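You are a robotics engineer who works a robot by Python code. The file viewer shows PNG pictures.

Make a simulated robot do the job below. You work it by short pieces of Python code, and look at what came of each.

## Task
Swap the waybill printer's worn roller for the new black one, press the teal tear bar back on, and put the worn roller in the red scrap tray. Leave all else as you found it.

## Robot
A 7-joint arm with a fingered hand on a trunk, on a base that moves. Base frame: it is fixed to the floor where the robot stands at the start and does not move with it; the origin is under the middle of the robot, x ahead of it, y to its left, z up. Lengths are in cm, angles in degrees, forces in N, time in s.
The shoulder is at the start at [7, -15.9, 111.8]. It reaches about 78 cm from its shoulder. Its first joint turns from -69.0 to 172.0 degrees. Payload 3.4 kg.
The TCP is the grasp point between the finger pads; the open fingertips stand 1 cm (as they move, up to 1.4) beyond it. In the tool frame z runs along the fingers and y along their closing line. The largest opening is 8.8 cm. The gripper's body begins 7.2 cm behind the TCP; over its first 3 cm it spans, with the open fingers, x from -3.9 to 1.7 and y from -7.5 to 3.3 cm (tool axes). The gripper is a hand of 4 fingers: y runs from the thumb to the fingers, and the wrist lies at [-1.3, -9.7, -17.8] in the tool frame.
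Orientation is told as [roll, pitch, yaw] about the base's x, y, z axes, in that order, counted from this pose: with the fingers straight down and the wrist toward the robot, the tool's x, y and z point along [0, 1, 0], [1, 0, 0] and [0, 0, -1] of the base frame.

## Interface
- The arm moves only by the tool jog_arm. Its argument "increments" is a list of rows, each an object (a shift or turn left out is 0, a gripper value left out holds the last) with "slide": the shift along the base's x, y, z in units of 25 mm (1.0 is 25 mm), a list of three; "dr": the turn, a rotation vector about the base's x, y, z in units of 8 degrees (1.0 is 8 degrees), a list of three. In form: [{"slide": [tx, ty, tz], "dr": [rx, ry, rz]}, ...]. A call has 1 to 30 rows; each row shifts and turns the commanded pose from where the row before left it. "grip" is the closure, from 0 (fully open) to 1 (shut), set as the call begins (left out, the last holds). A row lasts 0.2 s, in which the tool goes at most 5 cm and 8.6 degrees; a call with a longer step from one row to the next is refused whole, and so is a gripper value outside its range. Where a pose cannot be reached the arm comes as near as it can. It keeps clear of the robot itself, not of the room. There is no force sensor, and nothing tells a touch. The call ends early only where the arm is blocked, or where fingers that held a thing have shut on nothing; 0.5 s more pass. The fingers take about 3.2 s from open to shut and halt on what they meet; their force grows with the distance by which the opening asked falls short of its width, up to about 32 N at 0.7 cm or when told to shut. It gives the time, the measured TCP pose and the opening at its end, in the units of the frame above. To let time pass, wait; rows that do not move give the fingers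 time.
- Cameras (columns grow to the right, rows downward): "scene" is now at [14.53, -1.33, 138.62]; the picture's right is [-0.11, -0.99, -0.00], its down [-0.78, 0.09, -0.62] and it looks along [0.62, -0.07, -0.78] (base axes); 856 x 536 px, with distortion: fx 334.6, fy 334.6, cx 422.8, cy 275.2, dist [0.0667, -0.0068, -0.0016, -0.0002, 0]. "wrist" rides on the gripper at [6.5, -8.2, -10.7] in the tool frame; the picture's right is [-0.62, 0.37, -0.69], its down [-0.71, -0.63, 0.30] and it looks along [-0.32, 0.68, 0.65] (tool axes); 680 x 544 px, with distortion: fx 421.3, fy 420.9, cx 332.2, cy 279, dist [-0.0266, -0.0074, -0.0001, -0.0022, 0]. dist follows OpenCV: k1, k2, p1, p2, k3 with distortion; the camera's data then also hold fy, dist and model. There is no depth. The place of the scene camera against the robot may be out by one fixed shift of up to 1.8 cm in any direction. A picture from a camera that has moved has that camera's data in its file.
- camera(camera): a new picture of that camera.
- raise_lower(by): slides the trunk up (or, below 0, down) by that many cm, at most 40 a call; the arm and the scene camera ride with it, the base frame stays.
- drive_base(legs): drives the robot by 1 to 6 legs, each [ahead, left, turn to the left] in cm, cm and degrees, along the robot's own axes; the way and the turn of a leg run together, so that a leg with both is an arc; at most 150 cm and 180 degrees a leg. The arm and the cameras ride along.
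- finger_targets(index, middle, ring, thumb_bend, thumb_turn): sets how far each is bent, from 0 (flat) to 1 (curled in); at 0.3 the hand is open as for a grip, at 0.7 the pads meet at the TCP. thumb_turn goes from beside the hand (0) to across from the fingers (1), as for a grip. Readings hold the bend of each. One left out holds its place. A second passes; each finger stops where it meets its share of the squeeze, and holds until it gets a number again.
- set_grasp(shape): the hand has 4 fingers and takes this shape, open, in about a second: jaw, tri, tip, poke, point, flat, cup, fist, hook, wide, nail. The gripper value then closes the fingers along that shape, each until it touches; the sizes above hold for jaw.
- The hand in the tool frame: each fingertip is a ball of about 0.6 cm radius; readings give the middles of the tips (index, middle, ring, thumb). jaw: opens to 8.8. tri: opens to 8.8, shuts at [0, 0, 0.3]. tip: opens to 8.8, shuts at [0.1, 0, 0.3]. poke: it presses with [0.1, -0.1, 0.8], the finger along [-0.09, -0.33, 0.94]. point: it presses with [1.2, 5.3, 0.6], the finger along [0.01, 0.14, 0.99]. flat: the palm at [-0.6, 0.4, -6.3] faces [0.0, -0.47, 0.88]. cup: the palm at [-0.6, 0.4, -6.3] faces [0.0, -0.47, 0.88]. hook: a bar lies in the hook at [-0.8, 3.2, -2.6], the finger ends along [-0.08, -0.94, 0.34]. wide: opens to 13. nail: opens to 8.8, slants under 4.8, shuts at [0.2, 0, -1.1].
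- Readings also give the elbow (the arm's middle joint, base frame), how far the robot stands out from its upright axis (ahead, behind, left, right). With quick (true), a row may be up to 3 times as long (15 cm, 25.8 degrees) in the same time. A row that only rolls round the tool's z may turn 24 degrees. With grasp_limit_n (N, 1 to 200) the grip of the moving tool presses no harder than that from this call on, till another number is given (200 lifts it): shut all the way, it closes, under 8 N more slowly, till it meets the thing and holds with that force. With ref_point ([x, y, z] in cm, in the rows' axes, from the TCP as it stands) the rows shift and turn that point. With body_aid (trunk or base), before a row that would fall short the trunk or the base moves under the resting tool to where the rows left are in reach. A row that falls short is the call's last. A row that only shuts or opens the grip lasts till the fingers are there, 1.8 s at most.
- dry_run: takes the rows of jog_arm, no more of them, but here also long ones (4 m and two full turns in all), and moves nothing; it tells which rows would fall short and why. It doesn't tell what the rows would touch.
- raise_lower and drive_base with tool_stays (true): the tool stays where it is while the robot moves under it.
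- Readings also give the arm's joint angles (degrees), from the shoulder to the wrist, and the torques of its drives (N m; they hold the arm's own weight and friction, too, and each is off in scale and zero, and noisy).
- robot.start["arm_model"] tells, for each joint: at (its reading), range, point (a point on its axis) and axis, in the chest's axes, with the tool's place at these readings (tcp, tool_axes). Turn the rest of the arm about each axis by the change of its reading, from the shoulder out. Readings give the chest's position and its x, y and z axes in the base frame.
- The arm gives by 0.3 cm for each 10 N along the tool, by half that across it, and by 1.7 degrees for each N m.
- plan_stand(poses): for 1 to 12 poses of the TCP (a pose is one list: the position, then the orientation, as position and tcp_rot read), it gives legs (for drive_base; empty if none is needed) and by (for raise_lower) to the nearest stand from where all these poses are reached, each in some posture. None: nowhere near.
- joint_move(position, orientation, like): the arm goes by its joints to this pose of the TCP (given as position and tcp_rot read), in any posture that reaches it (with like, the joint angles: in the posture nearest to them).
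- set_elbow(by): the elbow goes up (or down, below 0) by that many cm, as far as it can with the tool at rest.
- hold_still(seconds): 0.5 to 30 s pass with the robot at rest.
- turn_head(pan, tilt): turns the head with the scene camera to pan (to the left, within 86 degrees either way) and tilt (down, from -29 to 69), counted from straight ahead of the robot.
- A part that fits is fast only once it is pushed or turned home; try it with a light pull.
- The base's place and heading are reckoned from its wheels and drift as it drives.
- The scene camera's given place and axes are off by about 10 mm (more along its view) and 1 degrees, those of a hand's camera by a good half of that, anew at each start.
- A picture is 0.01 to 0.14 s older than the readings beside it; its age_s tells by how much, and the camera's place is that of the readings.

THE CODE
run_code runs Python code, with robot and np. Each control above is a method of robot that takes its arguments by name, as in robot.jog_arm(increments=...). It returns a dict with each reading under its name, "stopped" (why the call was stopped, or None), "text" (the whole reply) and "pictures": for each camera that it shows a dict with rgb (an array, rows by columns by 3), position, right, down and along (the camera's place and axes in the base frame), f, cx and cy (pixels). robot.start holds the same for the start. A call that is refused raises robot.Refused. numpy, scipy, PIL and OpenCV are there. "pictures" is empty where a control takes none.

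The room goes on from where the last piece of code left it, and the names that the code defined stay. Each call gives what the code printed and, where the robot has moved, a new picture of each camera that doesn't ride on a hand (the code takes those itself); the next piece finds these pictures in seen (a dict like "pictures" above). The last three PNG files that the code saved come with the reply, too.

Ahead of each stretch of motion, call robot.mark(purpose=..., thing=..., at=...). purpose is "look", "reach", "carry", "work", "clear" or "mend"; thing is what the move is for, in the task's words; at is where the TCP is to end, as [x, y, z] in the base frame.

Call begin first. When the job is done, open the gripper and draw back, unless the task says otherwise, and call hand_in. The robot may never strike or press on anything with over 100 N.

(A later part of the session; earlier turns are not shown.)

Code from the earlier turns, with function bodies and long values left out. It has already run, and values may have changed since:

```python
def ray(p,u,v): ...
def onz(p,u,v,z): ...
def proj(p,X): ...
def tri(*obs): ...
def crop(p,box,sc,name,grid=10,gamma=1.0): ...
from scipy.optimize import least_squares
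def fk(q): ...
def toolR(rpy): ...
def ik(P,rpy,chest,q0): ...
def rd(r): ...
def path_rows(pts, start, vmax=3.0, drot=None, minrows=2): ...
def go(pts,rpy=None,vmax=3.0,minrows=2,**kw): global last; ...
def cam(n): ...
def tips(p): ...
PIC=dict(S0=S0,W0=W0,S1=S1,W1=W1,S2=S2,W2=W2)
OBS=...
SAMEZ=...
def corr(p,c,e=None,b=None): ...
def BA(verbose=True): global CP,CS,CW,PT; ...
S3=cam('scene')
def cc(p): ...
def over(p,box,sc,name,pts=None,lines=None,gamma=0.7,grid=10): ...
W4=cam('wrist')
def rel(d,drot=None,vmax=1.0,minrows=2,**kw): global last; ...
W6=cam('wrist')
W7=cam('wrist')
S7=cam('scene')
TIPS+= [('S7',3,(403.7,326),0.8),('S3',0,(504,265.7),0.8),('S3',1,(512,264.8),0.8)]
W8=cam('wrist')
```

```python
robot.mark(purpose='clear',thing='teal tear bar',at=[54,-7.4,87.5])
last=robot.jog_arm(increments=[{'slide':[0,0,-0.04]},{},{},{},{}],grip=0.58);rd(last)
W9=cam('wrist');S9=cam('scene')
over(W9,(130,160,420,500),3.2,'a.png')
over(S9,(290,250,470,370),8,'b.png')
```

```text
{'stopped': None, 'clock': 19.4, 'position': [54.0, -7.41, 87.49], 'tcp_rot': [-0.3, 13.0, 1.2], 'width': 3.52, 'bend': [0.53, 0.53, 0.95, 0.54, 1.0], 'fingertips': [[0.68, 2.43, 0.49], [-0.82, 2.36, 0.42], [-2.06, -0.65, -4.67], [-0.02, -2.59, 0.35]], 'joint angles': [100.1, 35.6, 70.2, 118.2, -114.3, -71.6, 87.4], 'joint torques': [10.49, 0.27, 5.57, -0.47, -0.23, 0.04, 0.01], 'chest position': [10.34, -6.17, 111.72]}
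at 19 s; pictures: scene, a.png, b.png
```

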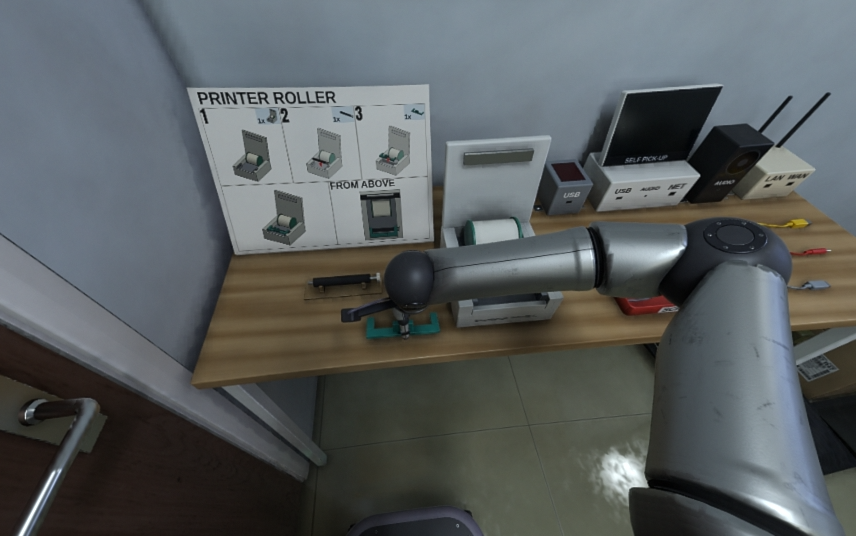

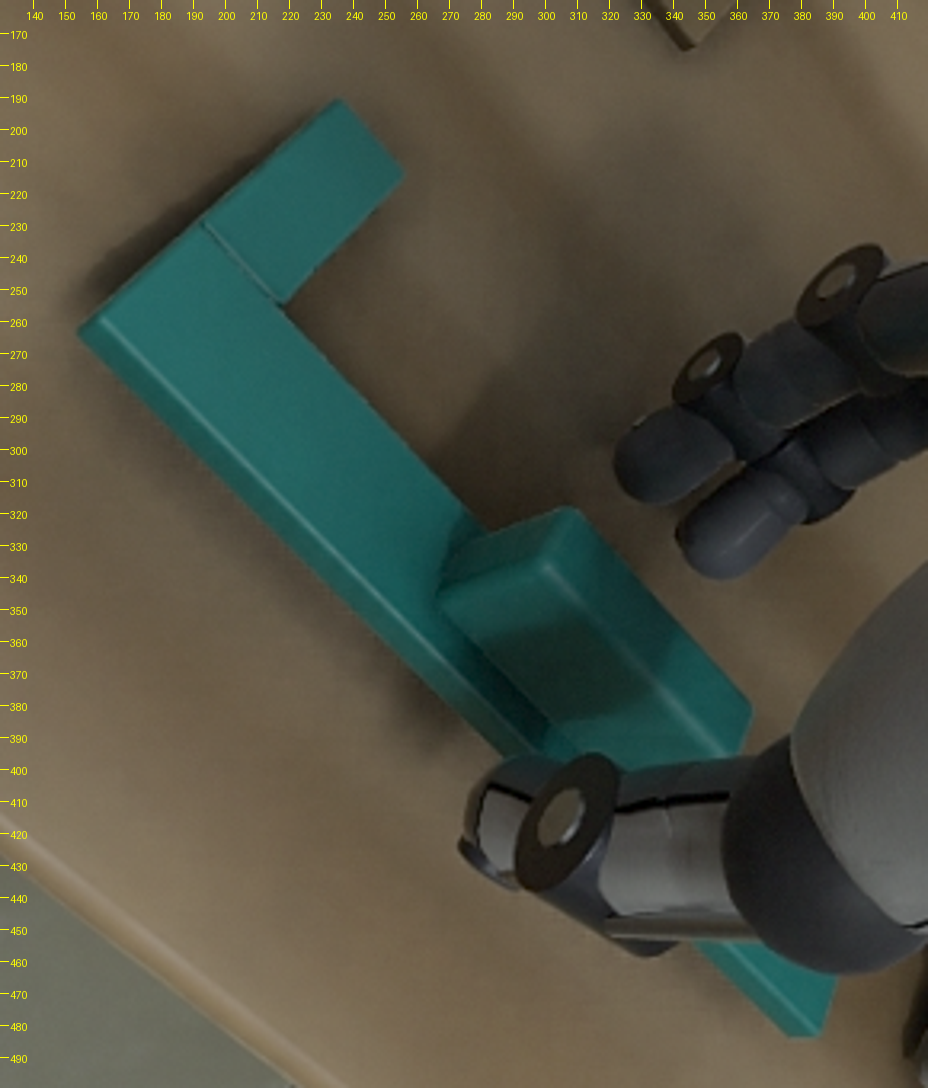

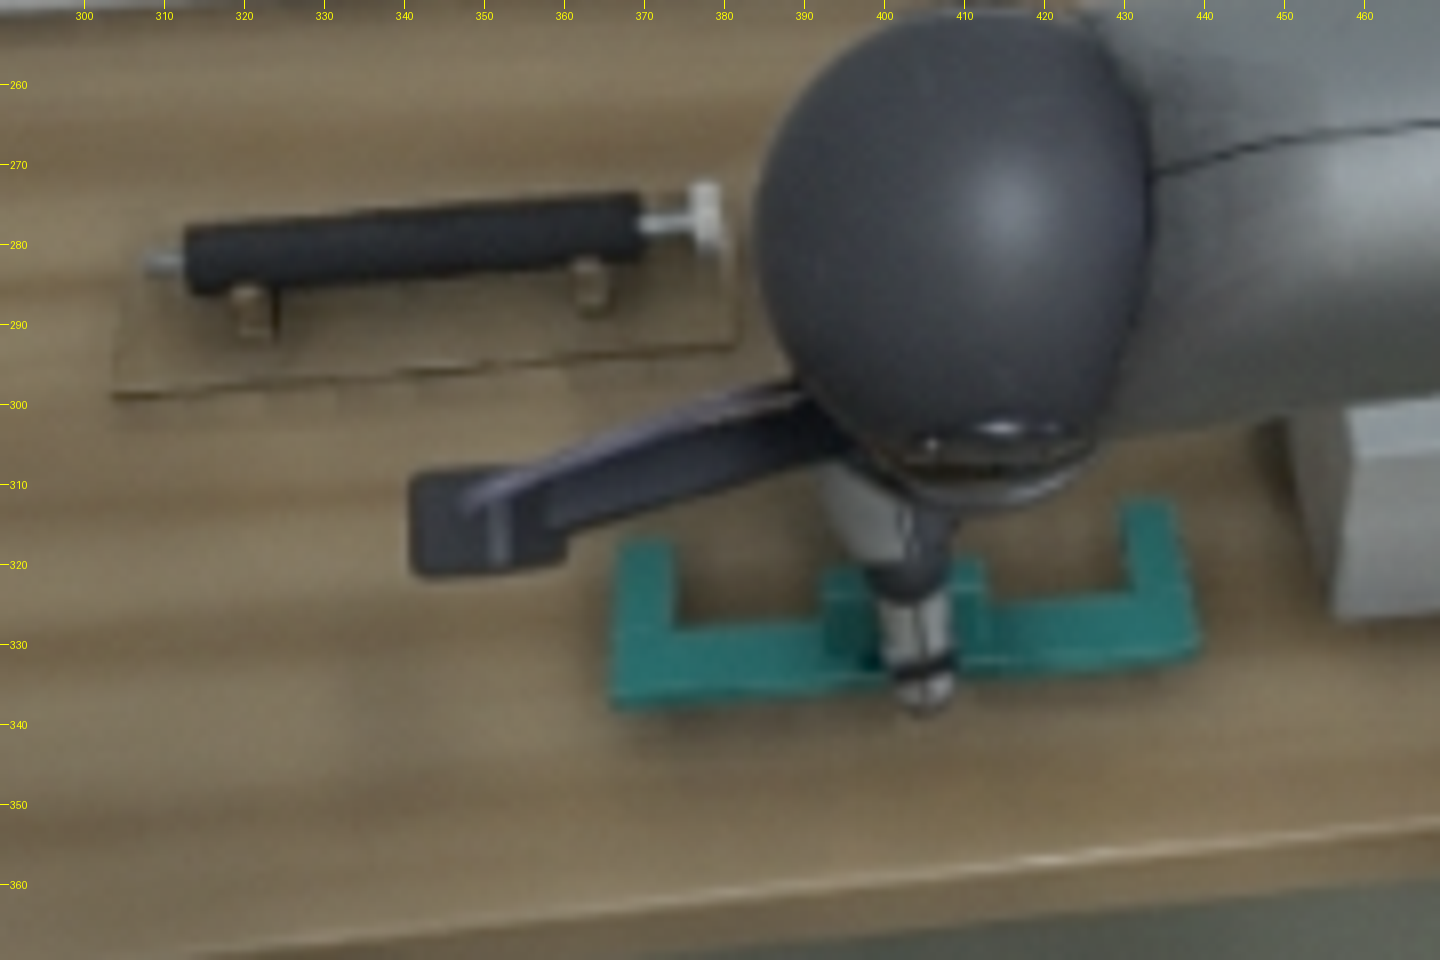

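```python
robot.mark(purpose='reach',thing='worn roller',at=[58.4,-25.95,90.7])
go([[55.5,-7.5,97],[58.4,-25.95,98],[58.4,-25.95,94.5]],[0,0,1.1],vmax=3.2)
W10=cam('wrist');S10=cam('scene')
over(W10,(60,160,440,540),3.4,'a.png',list(PT.values())+list(tips(W10)))
over(S10,(430,200,590,335),8,'b.png',list(tips(S10)))
```

```text
{'stopped': None, 'clock': 22.7, 'position': [58.29, -26.15, 94.58], 'tcp_rot': [0.0, 0.1, 1.6], 'width': 3.57, 'bend': [0.53, 0.53, 0.95, 0.54, 1.0], 'fingertips': [[0.68, 2.43, 0.49], [-0.82, 2.36, 0.42], [-2.06, -0.65, -4.67], [0.05, -2.49, 0.25]], 'joint angles': [109.2, 73.1, 70.2, 124.0, -116.6, -62.9, 57.0], 'joint torques': [7.26, -1.17, 5.51, -0.35, -0.33, 0.26, 0.07], 'chest position': [10.17, -6.41, 111.68]}
at 23 s; pictures: scene, a.png, b.png
```

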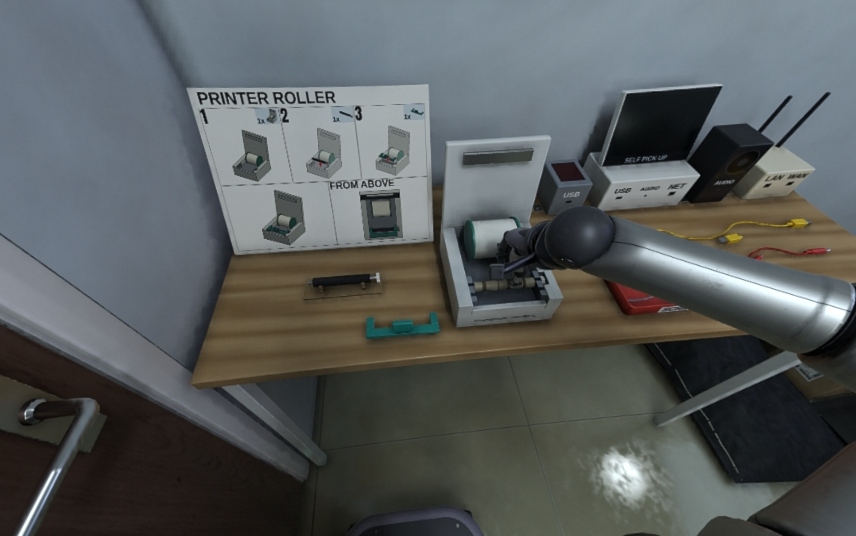

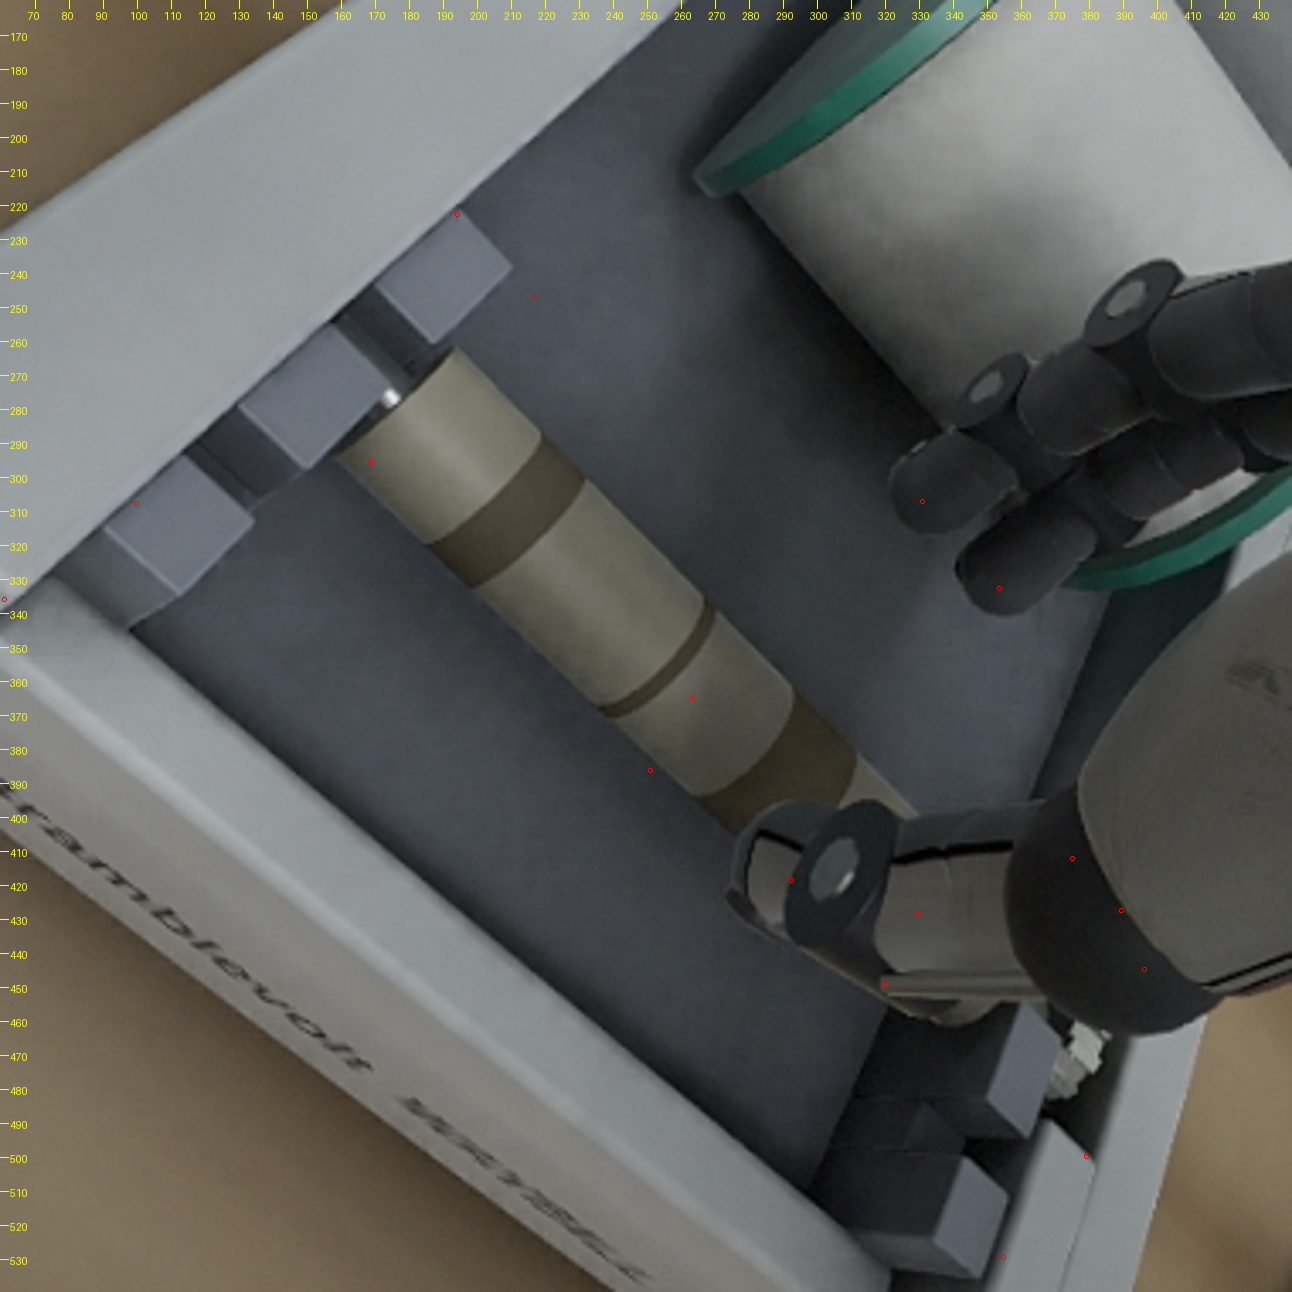

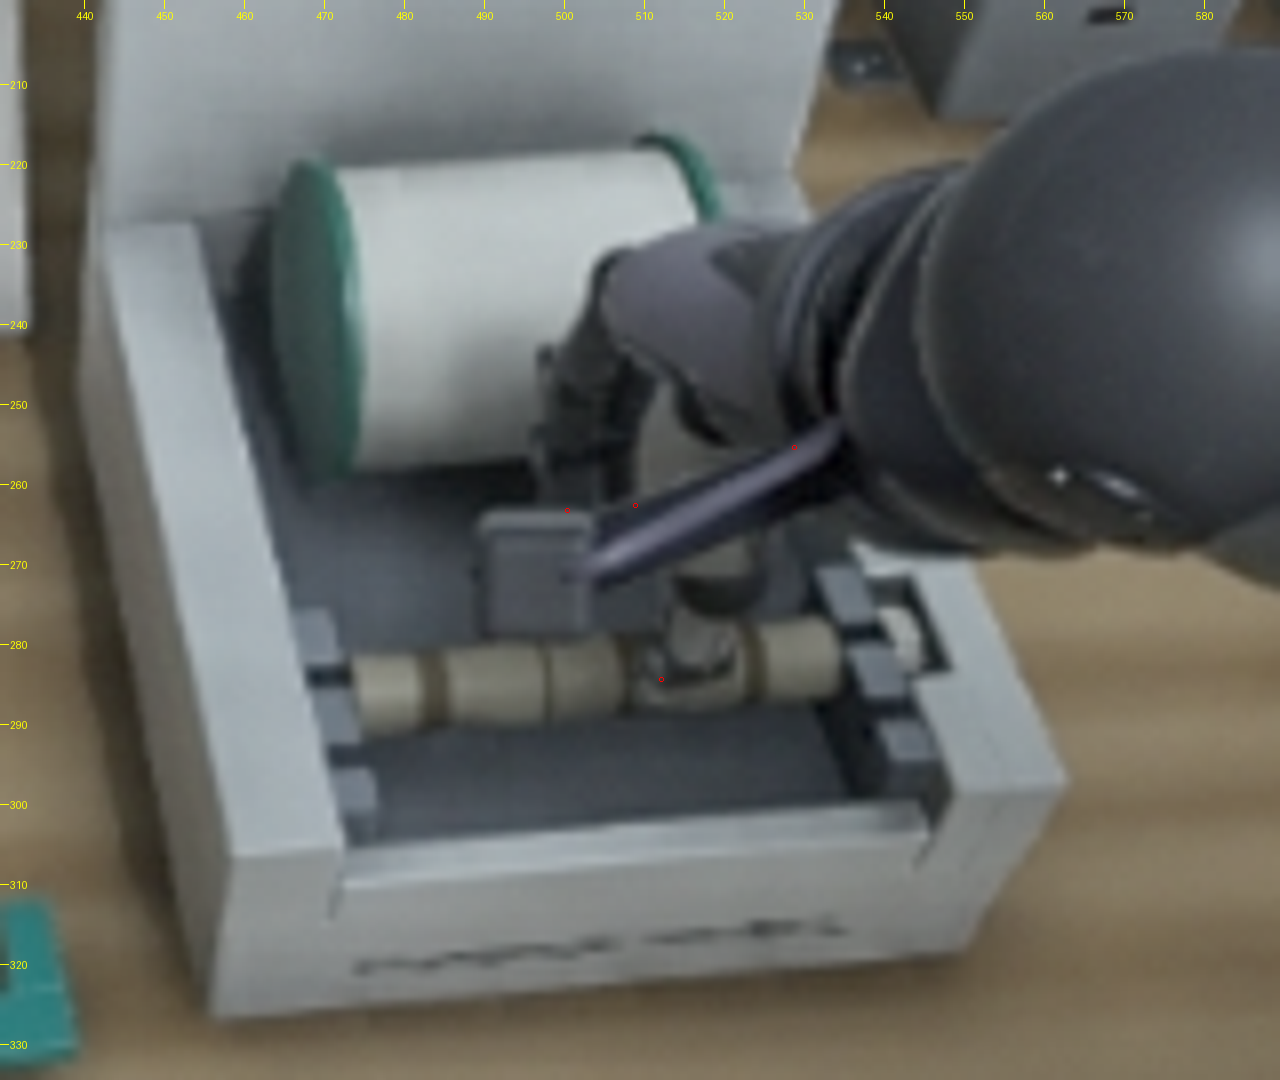

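```python
PIC['W10']=W10;PIC['S10']=S10
OBS['pockF']['W10']=(382,502);OBS['pockF']['S10']=(548.6,283.3);OBS['FLt']['S10']=(458.4,306.2);OBS['FRt']['S10']=(562.9,297)
OBS.update(
 L1=dict(W10=(112,334),W6=(134.5,307),W2=(65.5,246.5),W3=(139,305),W4=(172,283),S10=(476.6,300.2)),
 L2=dict(W10=(134.5,312.5),W6=(151.7,290.5),S10=(475.7,295.3)),
 L3=dict(W10=(149.5,298),W6=(164,278.3),S10=(474.7,291.8)),
 L5=dict(W10=(187,260.5),S10=(472.3,281.7)),
 L6=dict(W10=(210.5,238),S10=(470.7,275.6)),
 R1=dict(W10=(333.5,524),W6=(318,471.3),W2=(239.5,396.5),S10=(540.8,294.5)),
 R1o=dict(W10=(347.5,535.5),W6=(330,481.7),S10=(545.7,294.2)),
 R2=dict(W10=(342,498.5),W6=(326.5,451.3),S10=(538.8,289.5)),
 R3=dict(W10=(349.5,482.5),W6=(332.7,439),S10=(537.3,286.5)),
 R3o=dict(W10=(362.5,494),W6=(343.7,449),S10=(542.2,286.2)))
SAMEZ.append(['L1','L2','L3','L5','L6','R1','R1o','R2','R3','R3o'])
BA(False)
for k in ['L1','L2','L3','L5','L6','R1','R1o','R2','R3','R3o','pockF','pockB','FLi','FRi','FLb','barFL','barFR']: print(k,PT[k].round(2))
c=CP['W10'];zt=PT['L1'][2]
print('L4',onz(c,176,272.5,zt),onz(c,157.5,254.5,zt),'R4',onz(c,358.5,455,zt),onz(c,372,467,zt))
def linedist(c,uv,P,a):
    o,d=ray(c,*uv);n=np.cross(d,a);return (P-o)@n/np.linalg.norm(n)
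sil=[(CP['W10'],(193.5,261),1),(CP['W10'],(330,399.5),1),(CP['W10'],(157.5,292.5),-1),(CP['W10'],(276,404),-1),
(CP['W2'],(133.5,208),1),(CP['W2'],(267.5,337),1),(CP['W3'],(211,251),1),(CP['W3'],(356,399),1),(CP['W4'],(243,229),1),
(CP['S10'],(474,281.7),1),(CP['S10'],(532,277),1),(CP['S10'],(475,291.2),-1),(CP['S10'],(532,287),-1)]
def f(x):
    P=np.array([x[0],-25.95,x[1]]);a=np.array([-np.sin(np.radians(x[2])),1,0])
    return [abs(linedist(c,uv,P,a))-x[3] for c,uv,sg in sil]
so=least_squares(f,[58.4,90.6,1.1,.85]);print(so.x,so.fun.round(2))
for xx in (58.2,58.3,58.4):
    so=least_squares(lambda x:f([xx,*x]),[90.6,1.1,.85]);print(xx,so.x,so.fun.round(2))
```

```text
cw [-0.27 -0.14 -0.88 -0.11 -0.41 -0.03] [0.07 0.06 0.23 0.17 0.2  0.12] 
cs [ 0.52  0.36 -1.15 -0.27 -0.   -1.11] [0.23 0.22 0.23 0.21 0.21 0.14] b [ 0.21 -0.21  0.04] cost 68.4
L1 [ 54.64 -20.3   92.12]
L2 [ 55.63 -20.29  92.12]
L3 [ 56.37 -20.28  92.12]
L5 [ 58.48 -20.23  92.12]
L6 [ 59.96 -20.21  92.12]
R1 [ 54.84 -31.44  92.12]
R1o [ 54.85 -32.31  92.12]
R2 [ 55.86 -31.38  92.12]
R3 [ 56.58 -31.41  92.12]
R3o [ 56.6  -32.3   92.12]
pockF [ 57.02 -33.51  92.13]
pockB [ 59.81 -33.41  92.13]
FLi [ 53.72 -19.35  92.13]
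FRi [ 54.02 -32.54  92.12]
FLb [ 53.71 -17.12  85.21]
barFL [ 54.91 -19.48  92.54]
barFR [ 55.14 -32.28  92.53]
L4 [ 57.78077913 -20.26836683  92.1184444 ] [ 57.75848423 -19.38132546  92.1184444 ] R4 [ 57.83045682 -31.31105761  92.1184444 ] [ 57.88553136 -32.30698671  92.1184444 ]
[58.48788833 90.84333271  0.88275076  0.89677438] [ 0.02  0.01 -0.   -0.02 -0.05 -0.    0.03  0.06  0.02 -0.05 -0.04 -0.03
  0.05]
58.2 [91.27696305  0.8871159   0.87769576] [ 0.04  0.03 -0.03 -0.05 -0.03  0.02  0.02  0.06 -0.04 -0.06 -0.04 -0.
  0.08]
58.3 [91.12633991  0.88579581  0.88432241] [ 0.03  0.02 -0.02 -0.04 -0.03  0.01  0.02  0.06 -0.02 -0.05 -0.04 -0.01
  0.07]
58.4 [90.97571504  0.88426421  0.89094955] [ 0.03  0.02 -0.01 -0.03 -0.04  0.01  0.03  0.06  0.   -0.05 -0.04 -0.02
  0.06]
at 23 s; pictures: none, as the robot has not moved
```

```python
robot.mark(purpose='reach',thing='worn roller',at=[58.35,-25.85,91.25])
go([[58.35,-25.85,91.25]],[0,0,1.15],vmax=1.2)
W11=cam('wrist')
last=robot.jog_arm(increments=[{},{},{}],grip=1.0,grasp_limit_n=22);rd(last)
W12=cam('wrist')
over(W11,(100,150,440,520),3,'a.png',list(PT.values())+list(tips(W11)))
over(W12,(100,150,440,520),3,'b.png',list(PT.values())+list(tips(W12)))
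```

```text
{'stopped': None, 'clock': 24.3, 'position': [58.34, -25.84, 91.01], 'tcp_rot': [0.0, 0.1, 0.9], 'width': 3.57, 'bend': [0.53, 0.53, 0.95, 0.54, 1.0], 'fingertips': [[0.68, 2.43, 0.49], [-0.82, 2.36, 0.42], [-2.06, -0.65, -4.67], [0.05, -2.49, 0.25]], 'joint angles': [105.7, 72.0, 67.2, 123.8, -122.6, -59.4, 61.5], 'joint torques': [7.32, -1.41, 5.44, -0.04, -0.33, 0.18, 0.06], 'chest position': [10.17, -6.41, 111.68]}
{'stopped': None, 'clock': 26.4, 'position': [58.32, -25.97, 91.1], 'tcp_rot': [0.0, 0.2, 1.0], 'width': 0.71, 'bend': [0.68, 0.68, 1.0, 0.64, 1.0], 'fingertips': [[0.66, 0.78, 0.35], [-0.58, 0.92, 0.28], [-2.13, -0.64, -5.3], [0.09, -1.2, 0.22]], 'joint angles': [105.6, 72.0, 67.1, 123.9, -122.7, -59.4, 61.6], 'joint torques': [8.82, -1.15, 6.79, -0.88, -0.66, 0.53, 0.06], 'chest position': [10.13, -6.42, 111.68]}
at 26 s; pictures: scene, a.png, b.png
```

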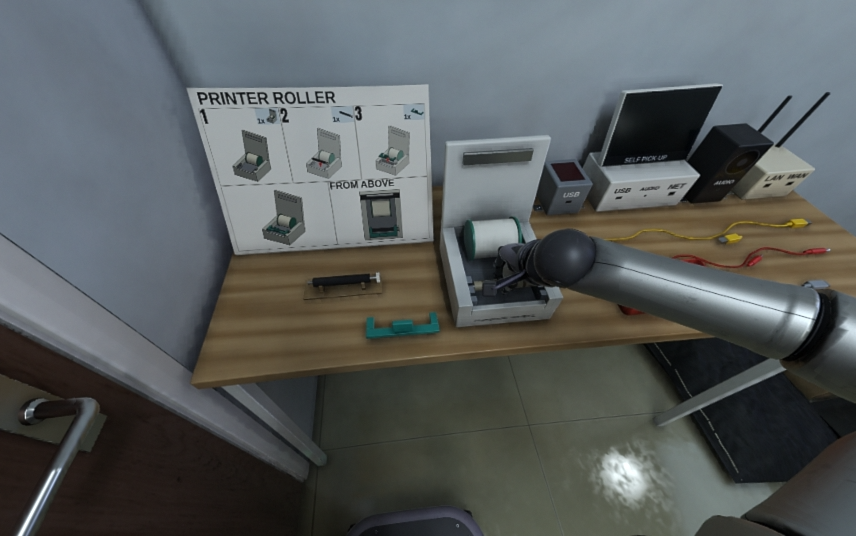

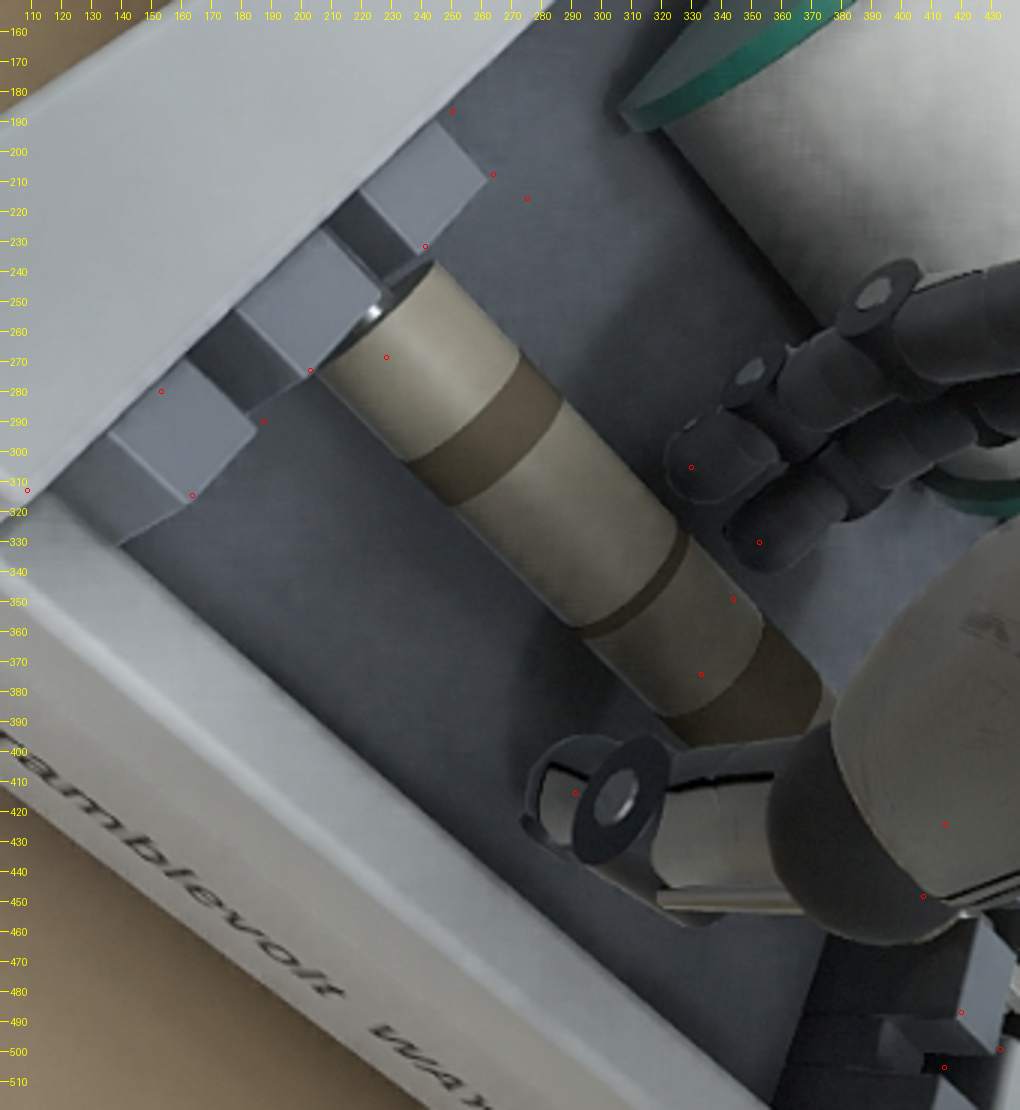

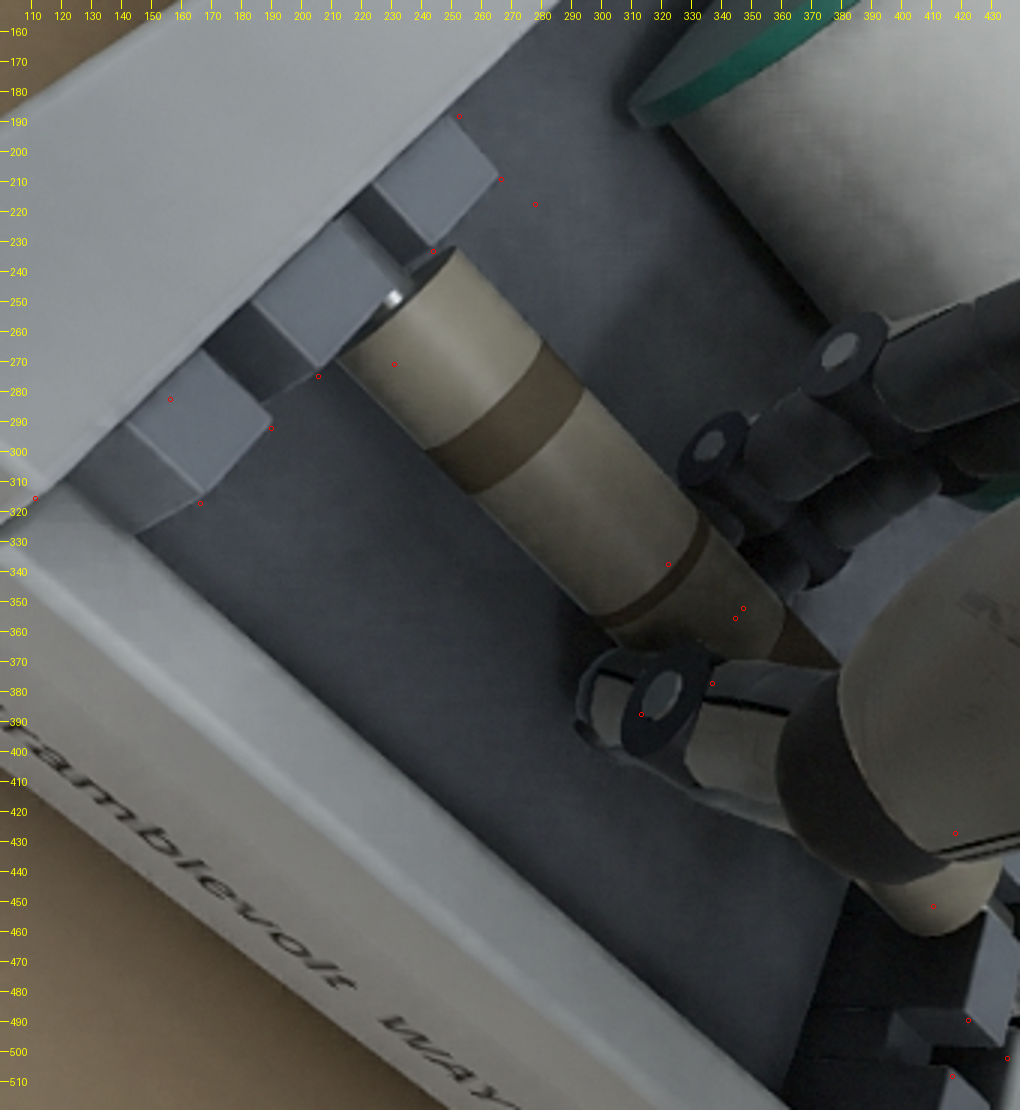

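```python
robot.mark(purpose='work',thing='worn roller',at=[58.35,-25.9,95])
last=robot.jog_arm(increments=[{'slide':[0,0,d/2.5]} for d in (.15,.25,.3,.4,.5,.6,.7,.7,.4)]);rd(last)
W13=cam('wrist');S13=cam('scene')
over(W13,(60,150,480,540),3,'a.png',list(tips(W13)))
over(S13,(430,200,590,335),8,'b.png')
```

```text
{'stopped': None, 'clock': 28.7, 'position': [58.33, -25.86, 95.22], 'tcp_rot': [0.0, 0.1, 0.9], 'width': 0.71, 'bend': [0.68, 0.68, 1.0, 0.64, 1.0], 'fingertips': [[0.67, 0.9, 0.27], [-0.58, 0.92, 0.28], [-2.09, -0.33, -5.36], [0.09, -1.2, 0.22]], 'joint angles': [110.9, 72.3, 69.6, 123.9, -115.6, -63.7, 57.8], 'joint torques': [8.29, -2.28, 6.06, -0.66, -0.21, 0.2, -0.02], 'chest position': [10.18, -6.41, 111.68]}
at 29 s; pictures: scene, a.png, b.png
```

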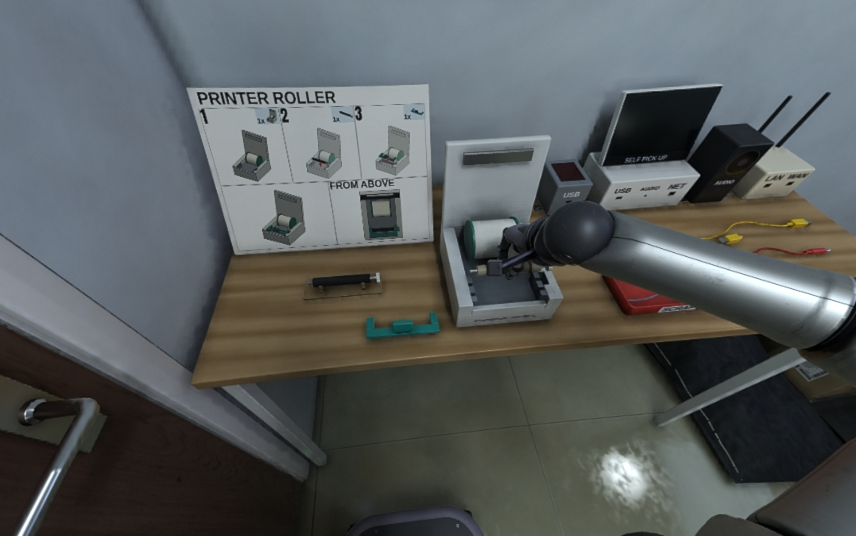

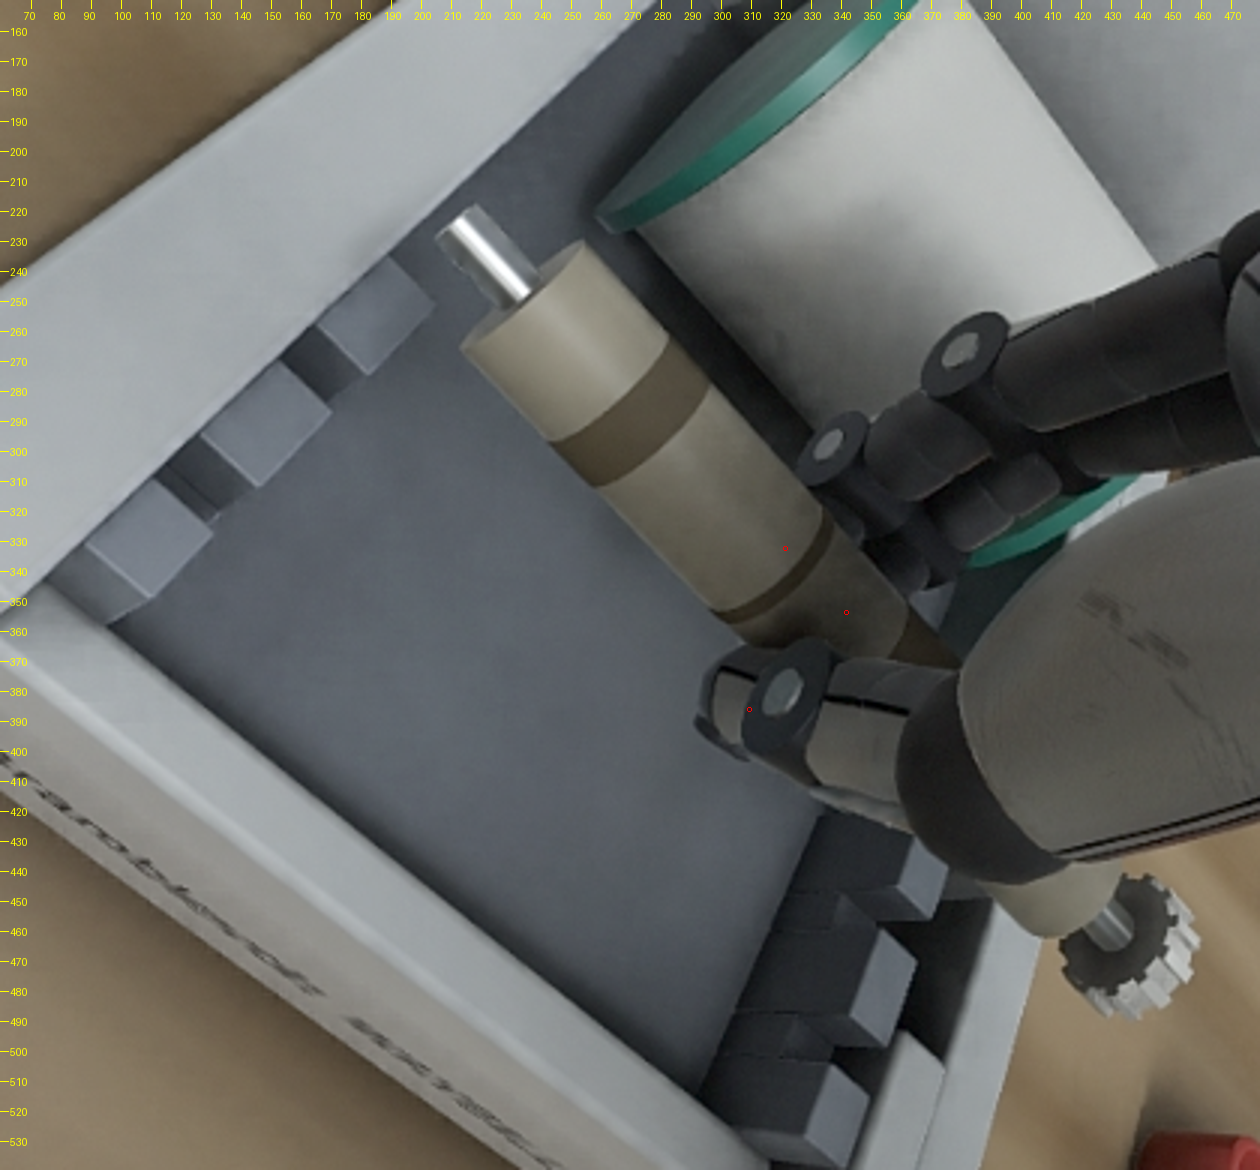

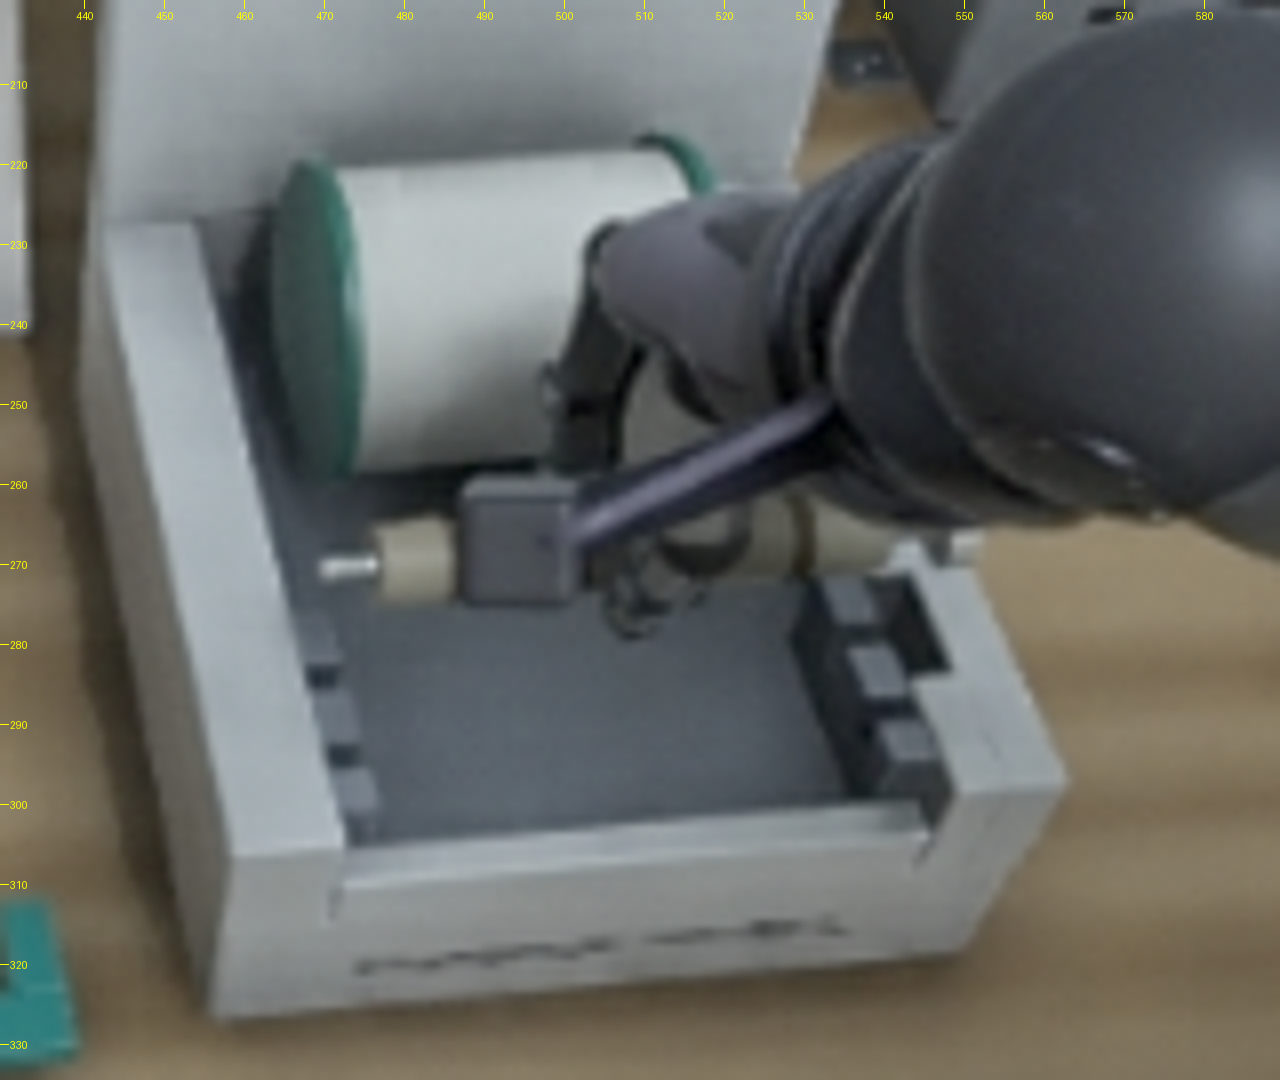

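```python
c=CP['W1'];zr=PT['trBL'][2];print(zr)
for uv in ((213,157.5),(149,209),(302,366),(343,296)): print(onz(c,*uv,zr).round(2))
for uv in ((173,220),(200,247),(250,280),(272,300),(284,345)): print('cord',onz(c,*uv,85.4).round(2))
print(tri((c,173,220),(CP['W0'],273.5,210.5),(CP['S1'],630,301.5)))
print(tri((c,205.5,174),(CP['W0'],291,174)))
print(robot.dry_run(increments=path_rows([[59.5,-57.6,96],[59.5,-57.6,86.7]],last['position'],3.2))['text'])
```

```text
87.76759301623791
[ 62.78 -48.53  87.77]
[ 54.04 -48.69  87.77]
[ 53.86 -66.76  87.77]
[ 63.62 -67.01  87.77]
cord [ 56.61 -50.36  85.4 ]
cord [ 56.66 -53.5   85.4 ]
cord [ 58.11 -58.8   85.4 ]
cord [ 58.36 -61.7   85.4 ]
cord [ 55.7  -65.27  85.4 ]
(array([ 55.9 , -50.27,  86.25]), [0.13, 0.14, 0.06])
(array([ 63.34, -49.04,  84.99]), [0.03, 0.03])
every row is in reach
fingertips at the last pose, as now bent (base frame): [[60.4, -56.8, 86.4], [60.4, -58.1, 86.4], [59.2, -59.7, 92.1], [58.3, -57.5, 86.5]]
at 29 s; pictures: scene
```

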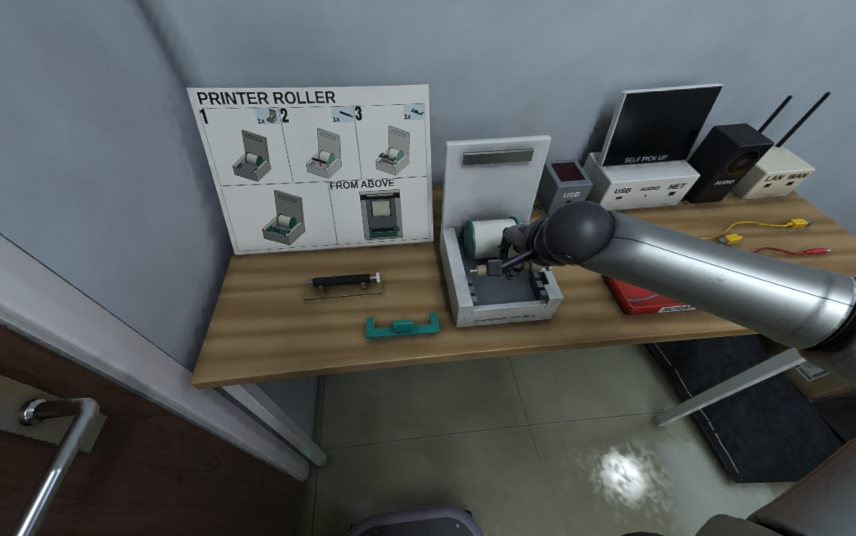

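```python
robot.mark(purpose='carry',thing='worn roller',at=[59.8,-57.4,86.7])
go([[59.0,-42,96],[59.8,-57.4,94],[59.8,-57.4,86.7]],[0,0,0.8],vmax=3.0)
W14=cam('wrist');S14=cam('scene')
over(W14,(60,100,520,540),2.8,'a.png',list(tips(W14)))
over(S14,(430,230,590,335),8,'b.png')
```

```text
{'stopped': None, 'clock': 32.8, 'position': [59.81, -57.42, 86.68], 'tcp_rot': [0.0, -0.1, 0.6], 'width': 0.71, 'bend': [0.68, 0.68, 1.0, 0.64, 1.0], 'fingertips': [[0.67, 0.9, 0.27], [-0.58, 0.92, 0.28], [-2.09, -0.33, -5.36], [0.09, -1.2, 0.22]], 'joint angles': [105.5, 83.5, 58.1, 71.9, -70.2, -39.2, -20.9], 'joint torques': [6.44, -2.32, 5.6, -0.77, 0.25, 0.49, -0.02], 'chest position': [10.2, -6.39, 111.79]}
at 33 s; pictures: scene, a.png, b.png
```

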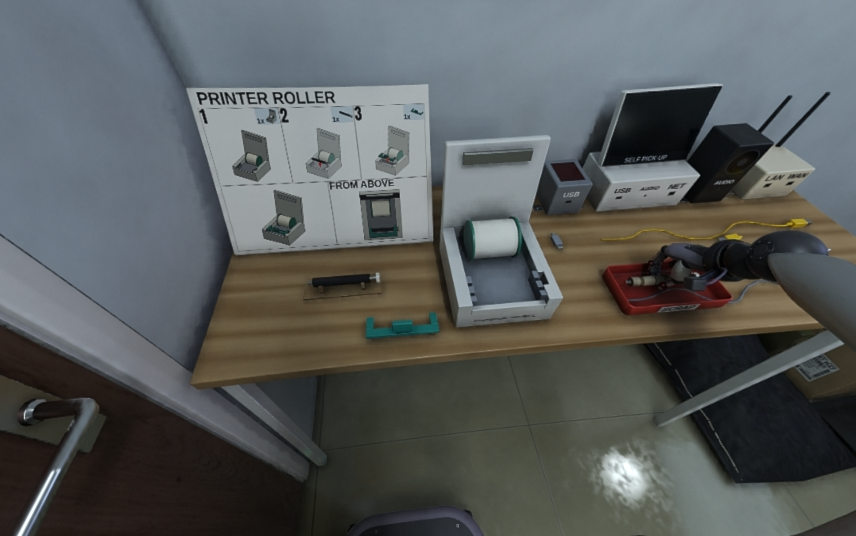

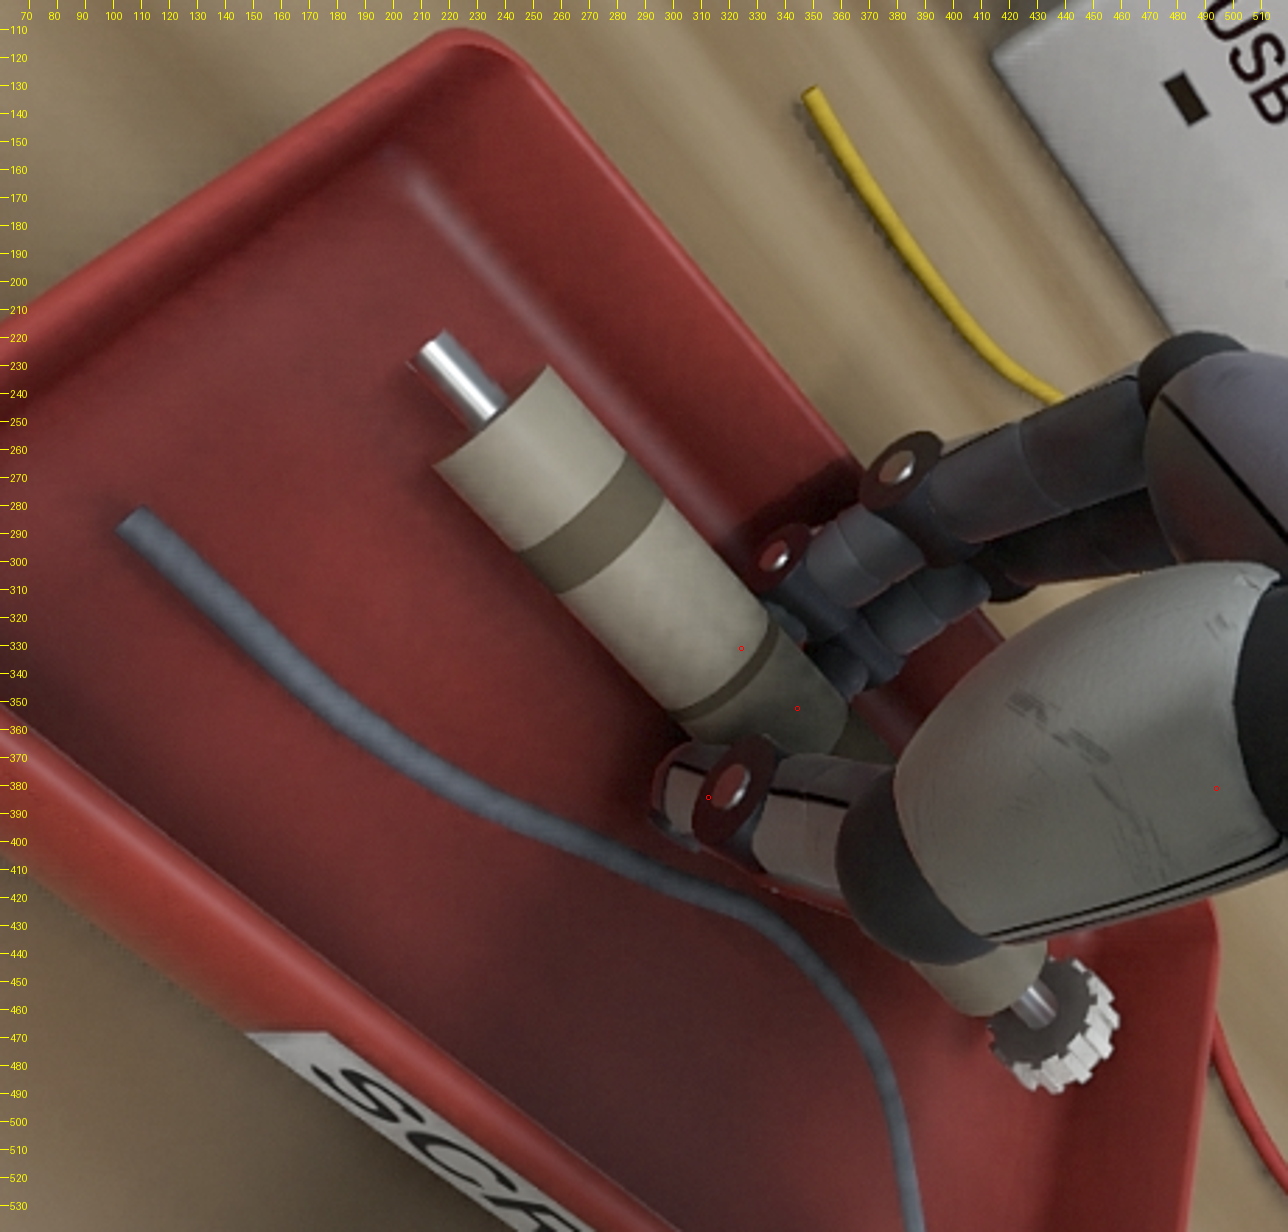

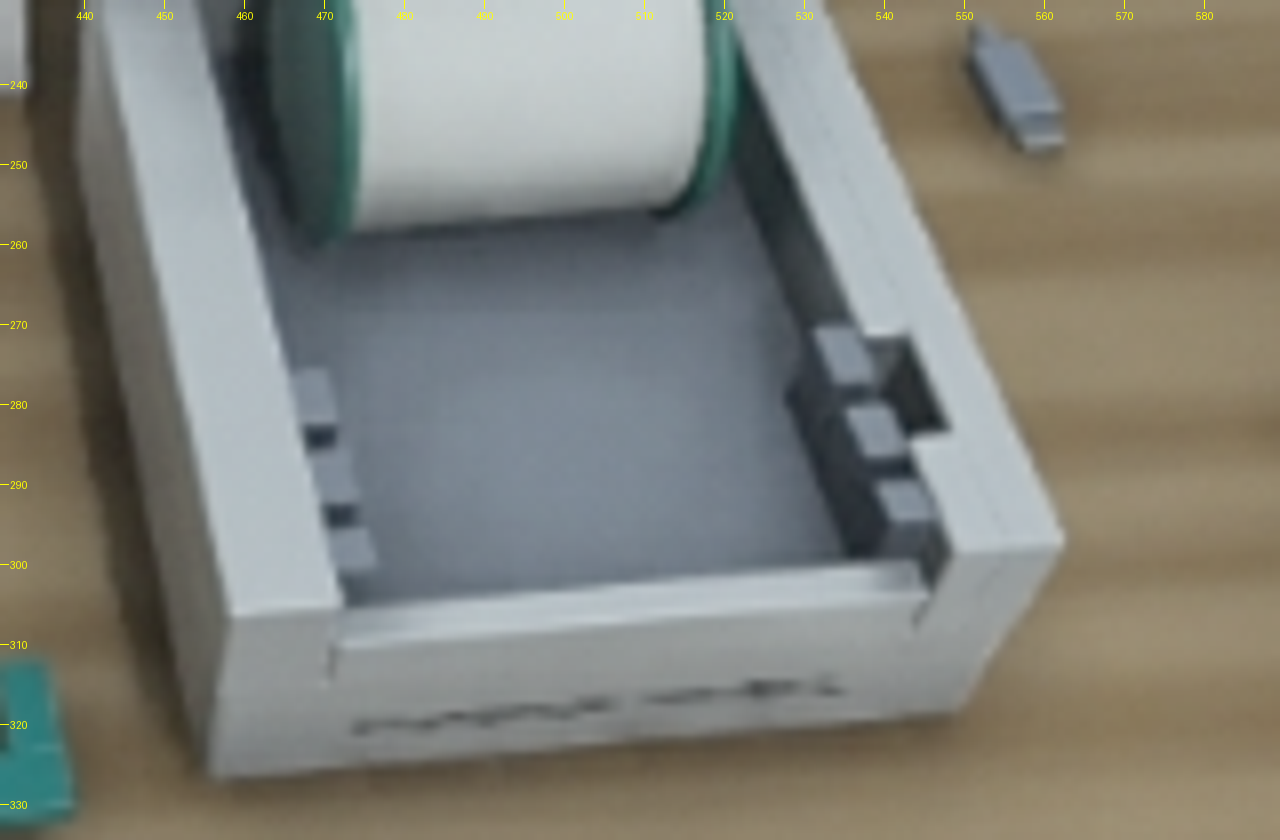

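```python
robot.mark(purpose='clear',thing='worn roller',at=[59.8,-57.4,86.55])
last=robot.jog_arm(increments=[{'slide':[0,0,-0.05]},{},{}],grip=0.69);rd(last)
W15=cam('wrist')
over(W15,(60,100,520,540),2,'c.png',grid=20)
c=cc(S14);print(onz(c,312.7,282.2,87.3),onz(c,369.6,277.8,87.3))
NR=(onz(c,312.7,282.2,87.3)+onz(c,369.6,277.8,87.3))/2
assert last['width']>2.2
robot.mark(purpose='reach',thing='new black roller',at=[round(NR[0],1),round(NR[1],1),87.4])
go([[59.8,-57.4,96.5],[59,-26,98],[NR[0],NR[1],97],[NR[0],NR[1],91]],[0,0,0.8],vmax=4.4)
W16=cam('wrist');S16=cam('scene')
over(W16,(60,150,480,540),3.2,'a.png',list(tips(W16)),gamma=0.5)
over(S16,(590,240,750,330),8,'b.png')
```

```text
{'stopped': None, 'clock': 34.0, 'position': [59.82, -57.51, 86.57], 'tcp_rot': [0.0, -0.2, 0.6], 'width': 2.85, 'bend': [0.58, 0.57, 0.97, 0.58, 1.0], 'fingertips': [[0.69, 1.87, 0.36], [-0.64, 2.17, 0.3], [-2.08, -0.6, -4.74], [0.03, -2.11, 0.24]], 'joint angles': [105.2, 83.3, 58.0, 71.6, -69.9, -38.9, -21.1], 'joint torques': [7.09, -2.52, 5.66, -0.9, 0.14, 0.42, 0.01], 'chest position': [10.19, -6.37, 111.8]}
[64.55563985  9.16927991 87.3       ] [64.73279783 -1.65557497 87.3       ]
{'stopped': None, 'clock': 40.1, 'position': [64.68, 3.96, 90.92], 'tcp_rot': [0.0, -0.1, 0.6], 'width': 2.91, 'bend': [0.58, 0.57, 0.95, 0.56, 1.0], 'fingertips': [[0.69, 1.87, 0.36], [-0.86, 2.06, 0.31], [-2.05, -0.63, -4.65], [0.03, -2.11, 0.24]], 'joint angles': [102.4, 9.2, 69.9, 88.0, -115.7, -66.8, 88.1], 'joint torques': [12.74, 1.65, 5.49, -1.25, -0.35, 0.01, 0.05], 'chest position': [10.16, -6.09, 111.74]}
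at 40 s; pictures: scene, c.png, a.png, b.png
```

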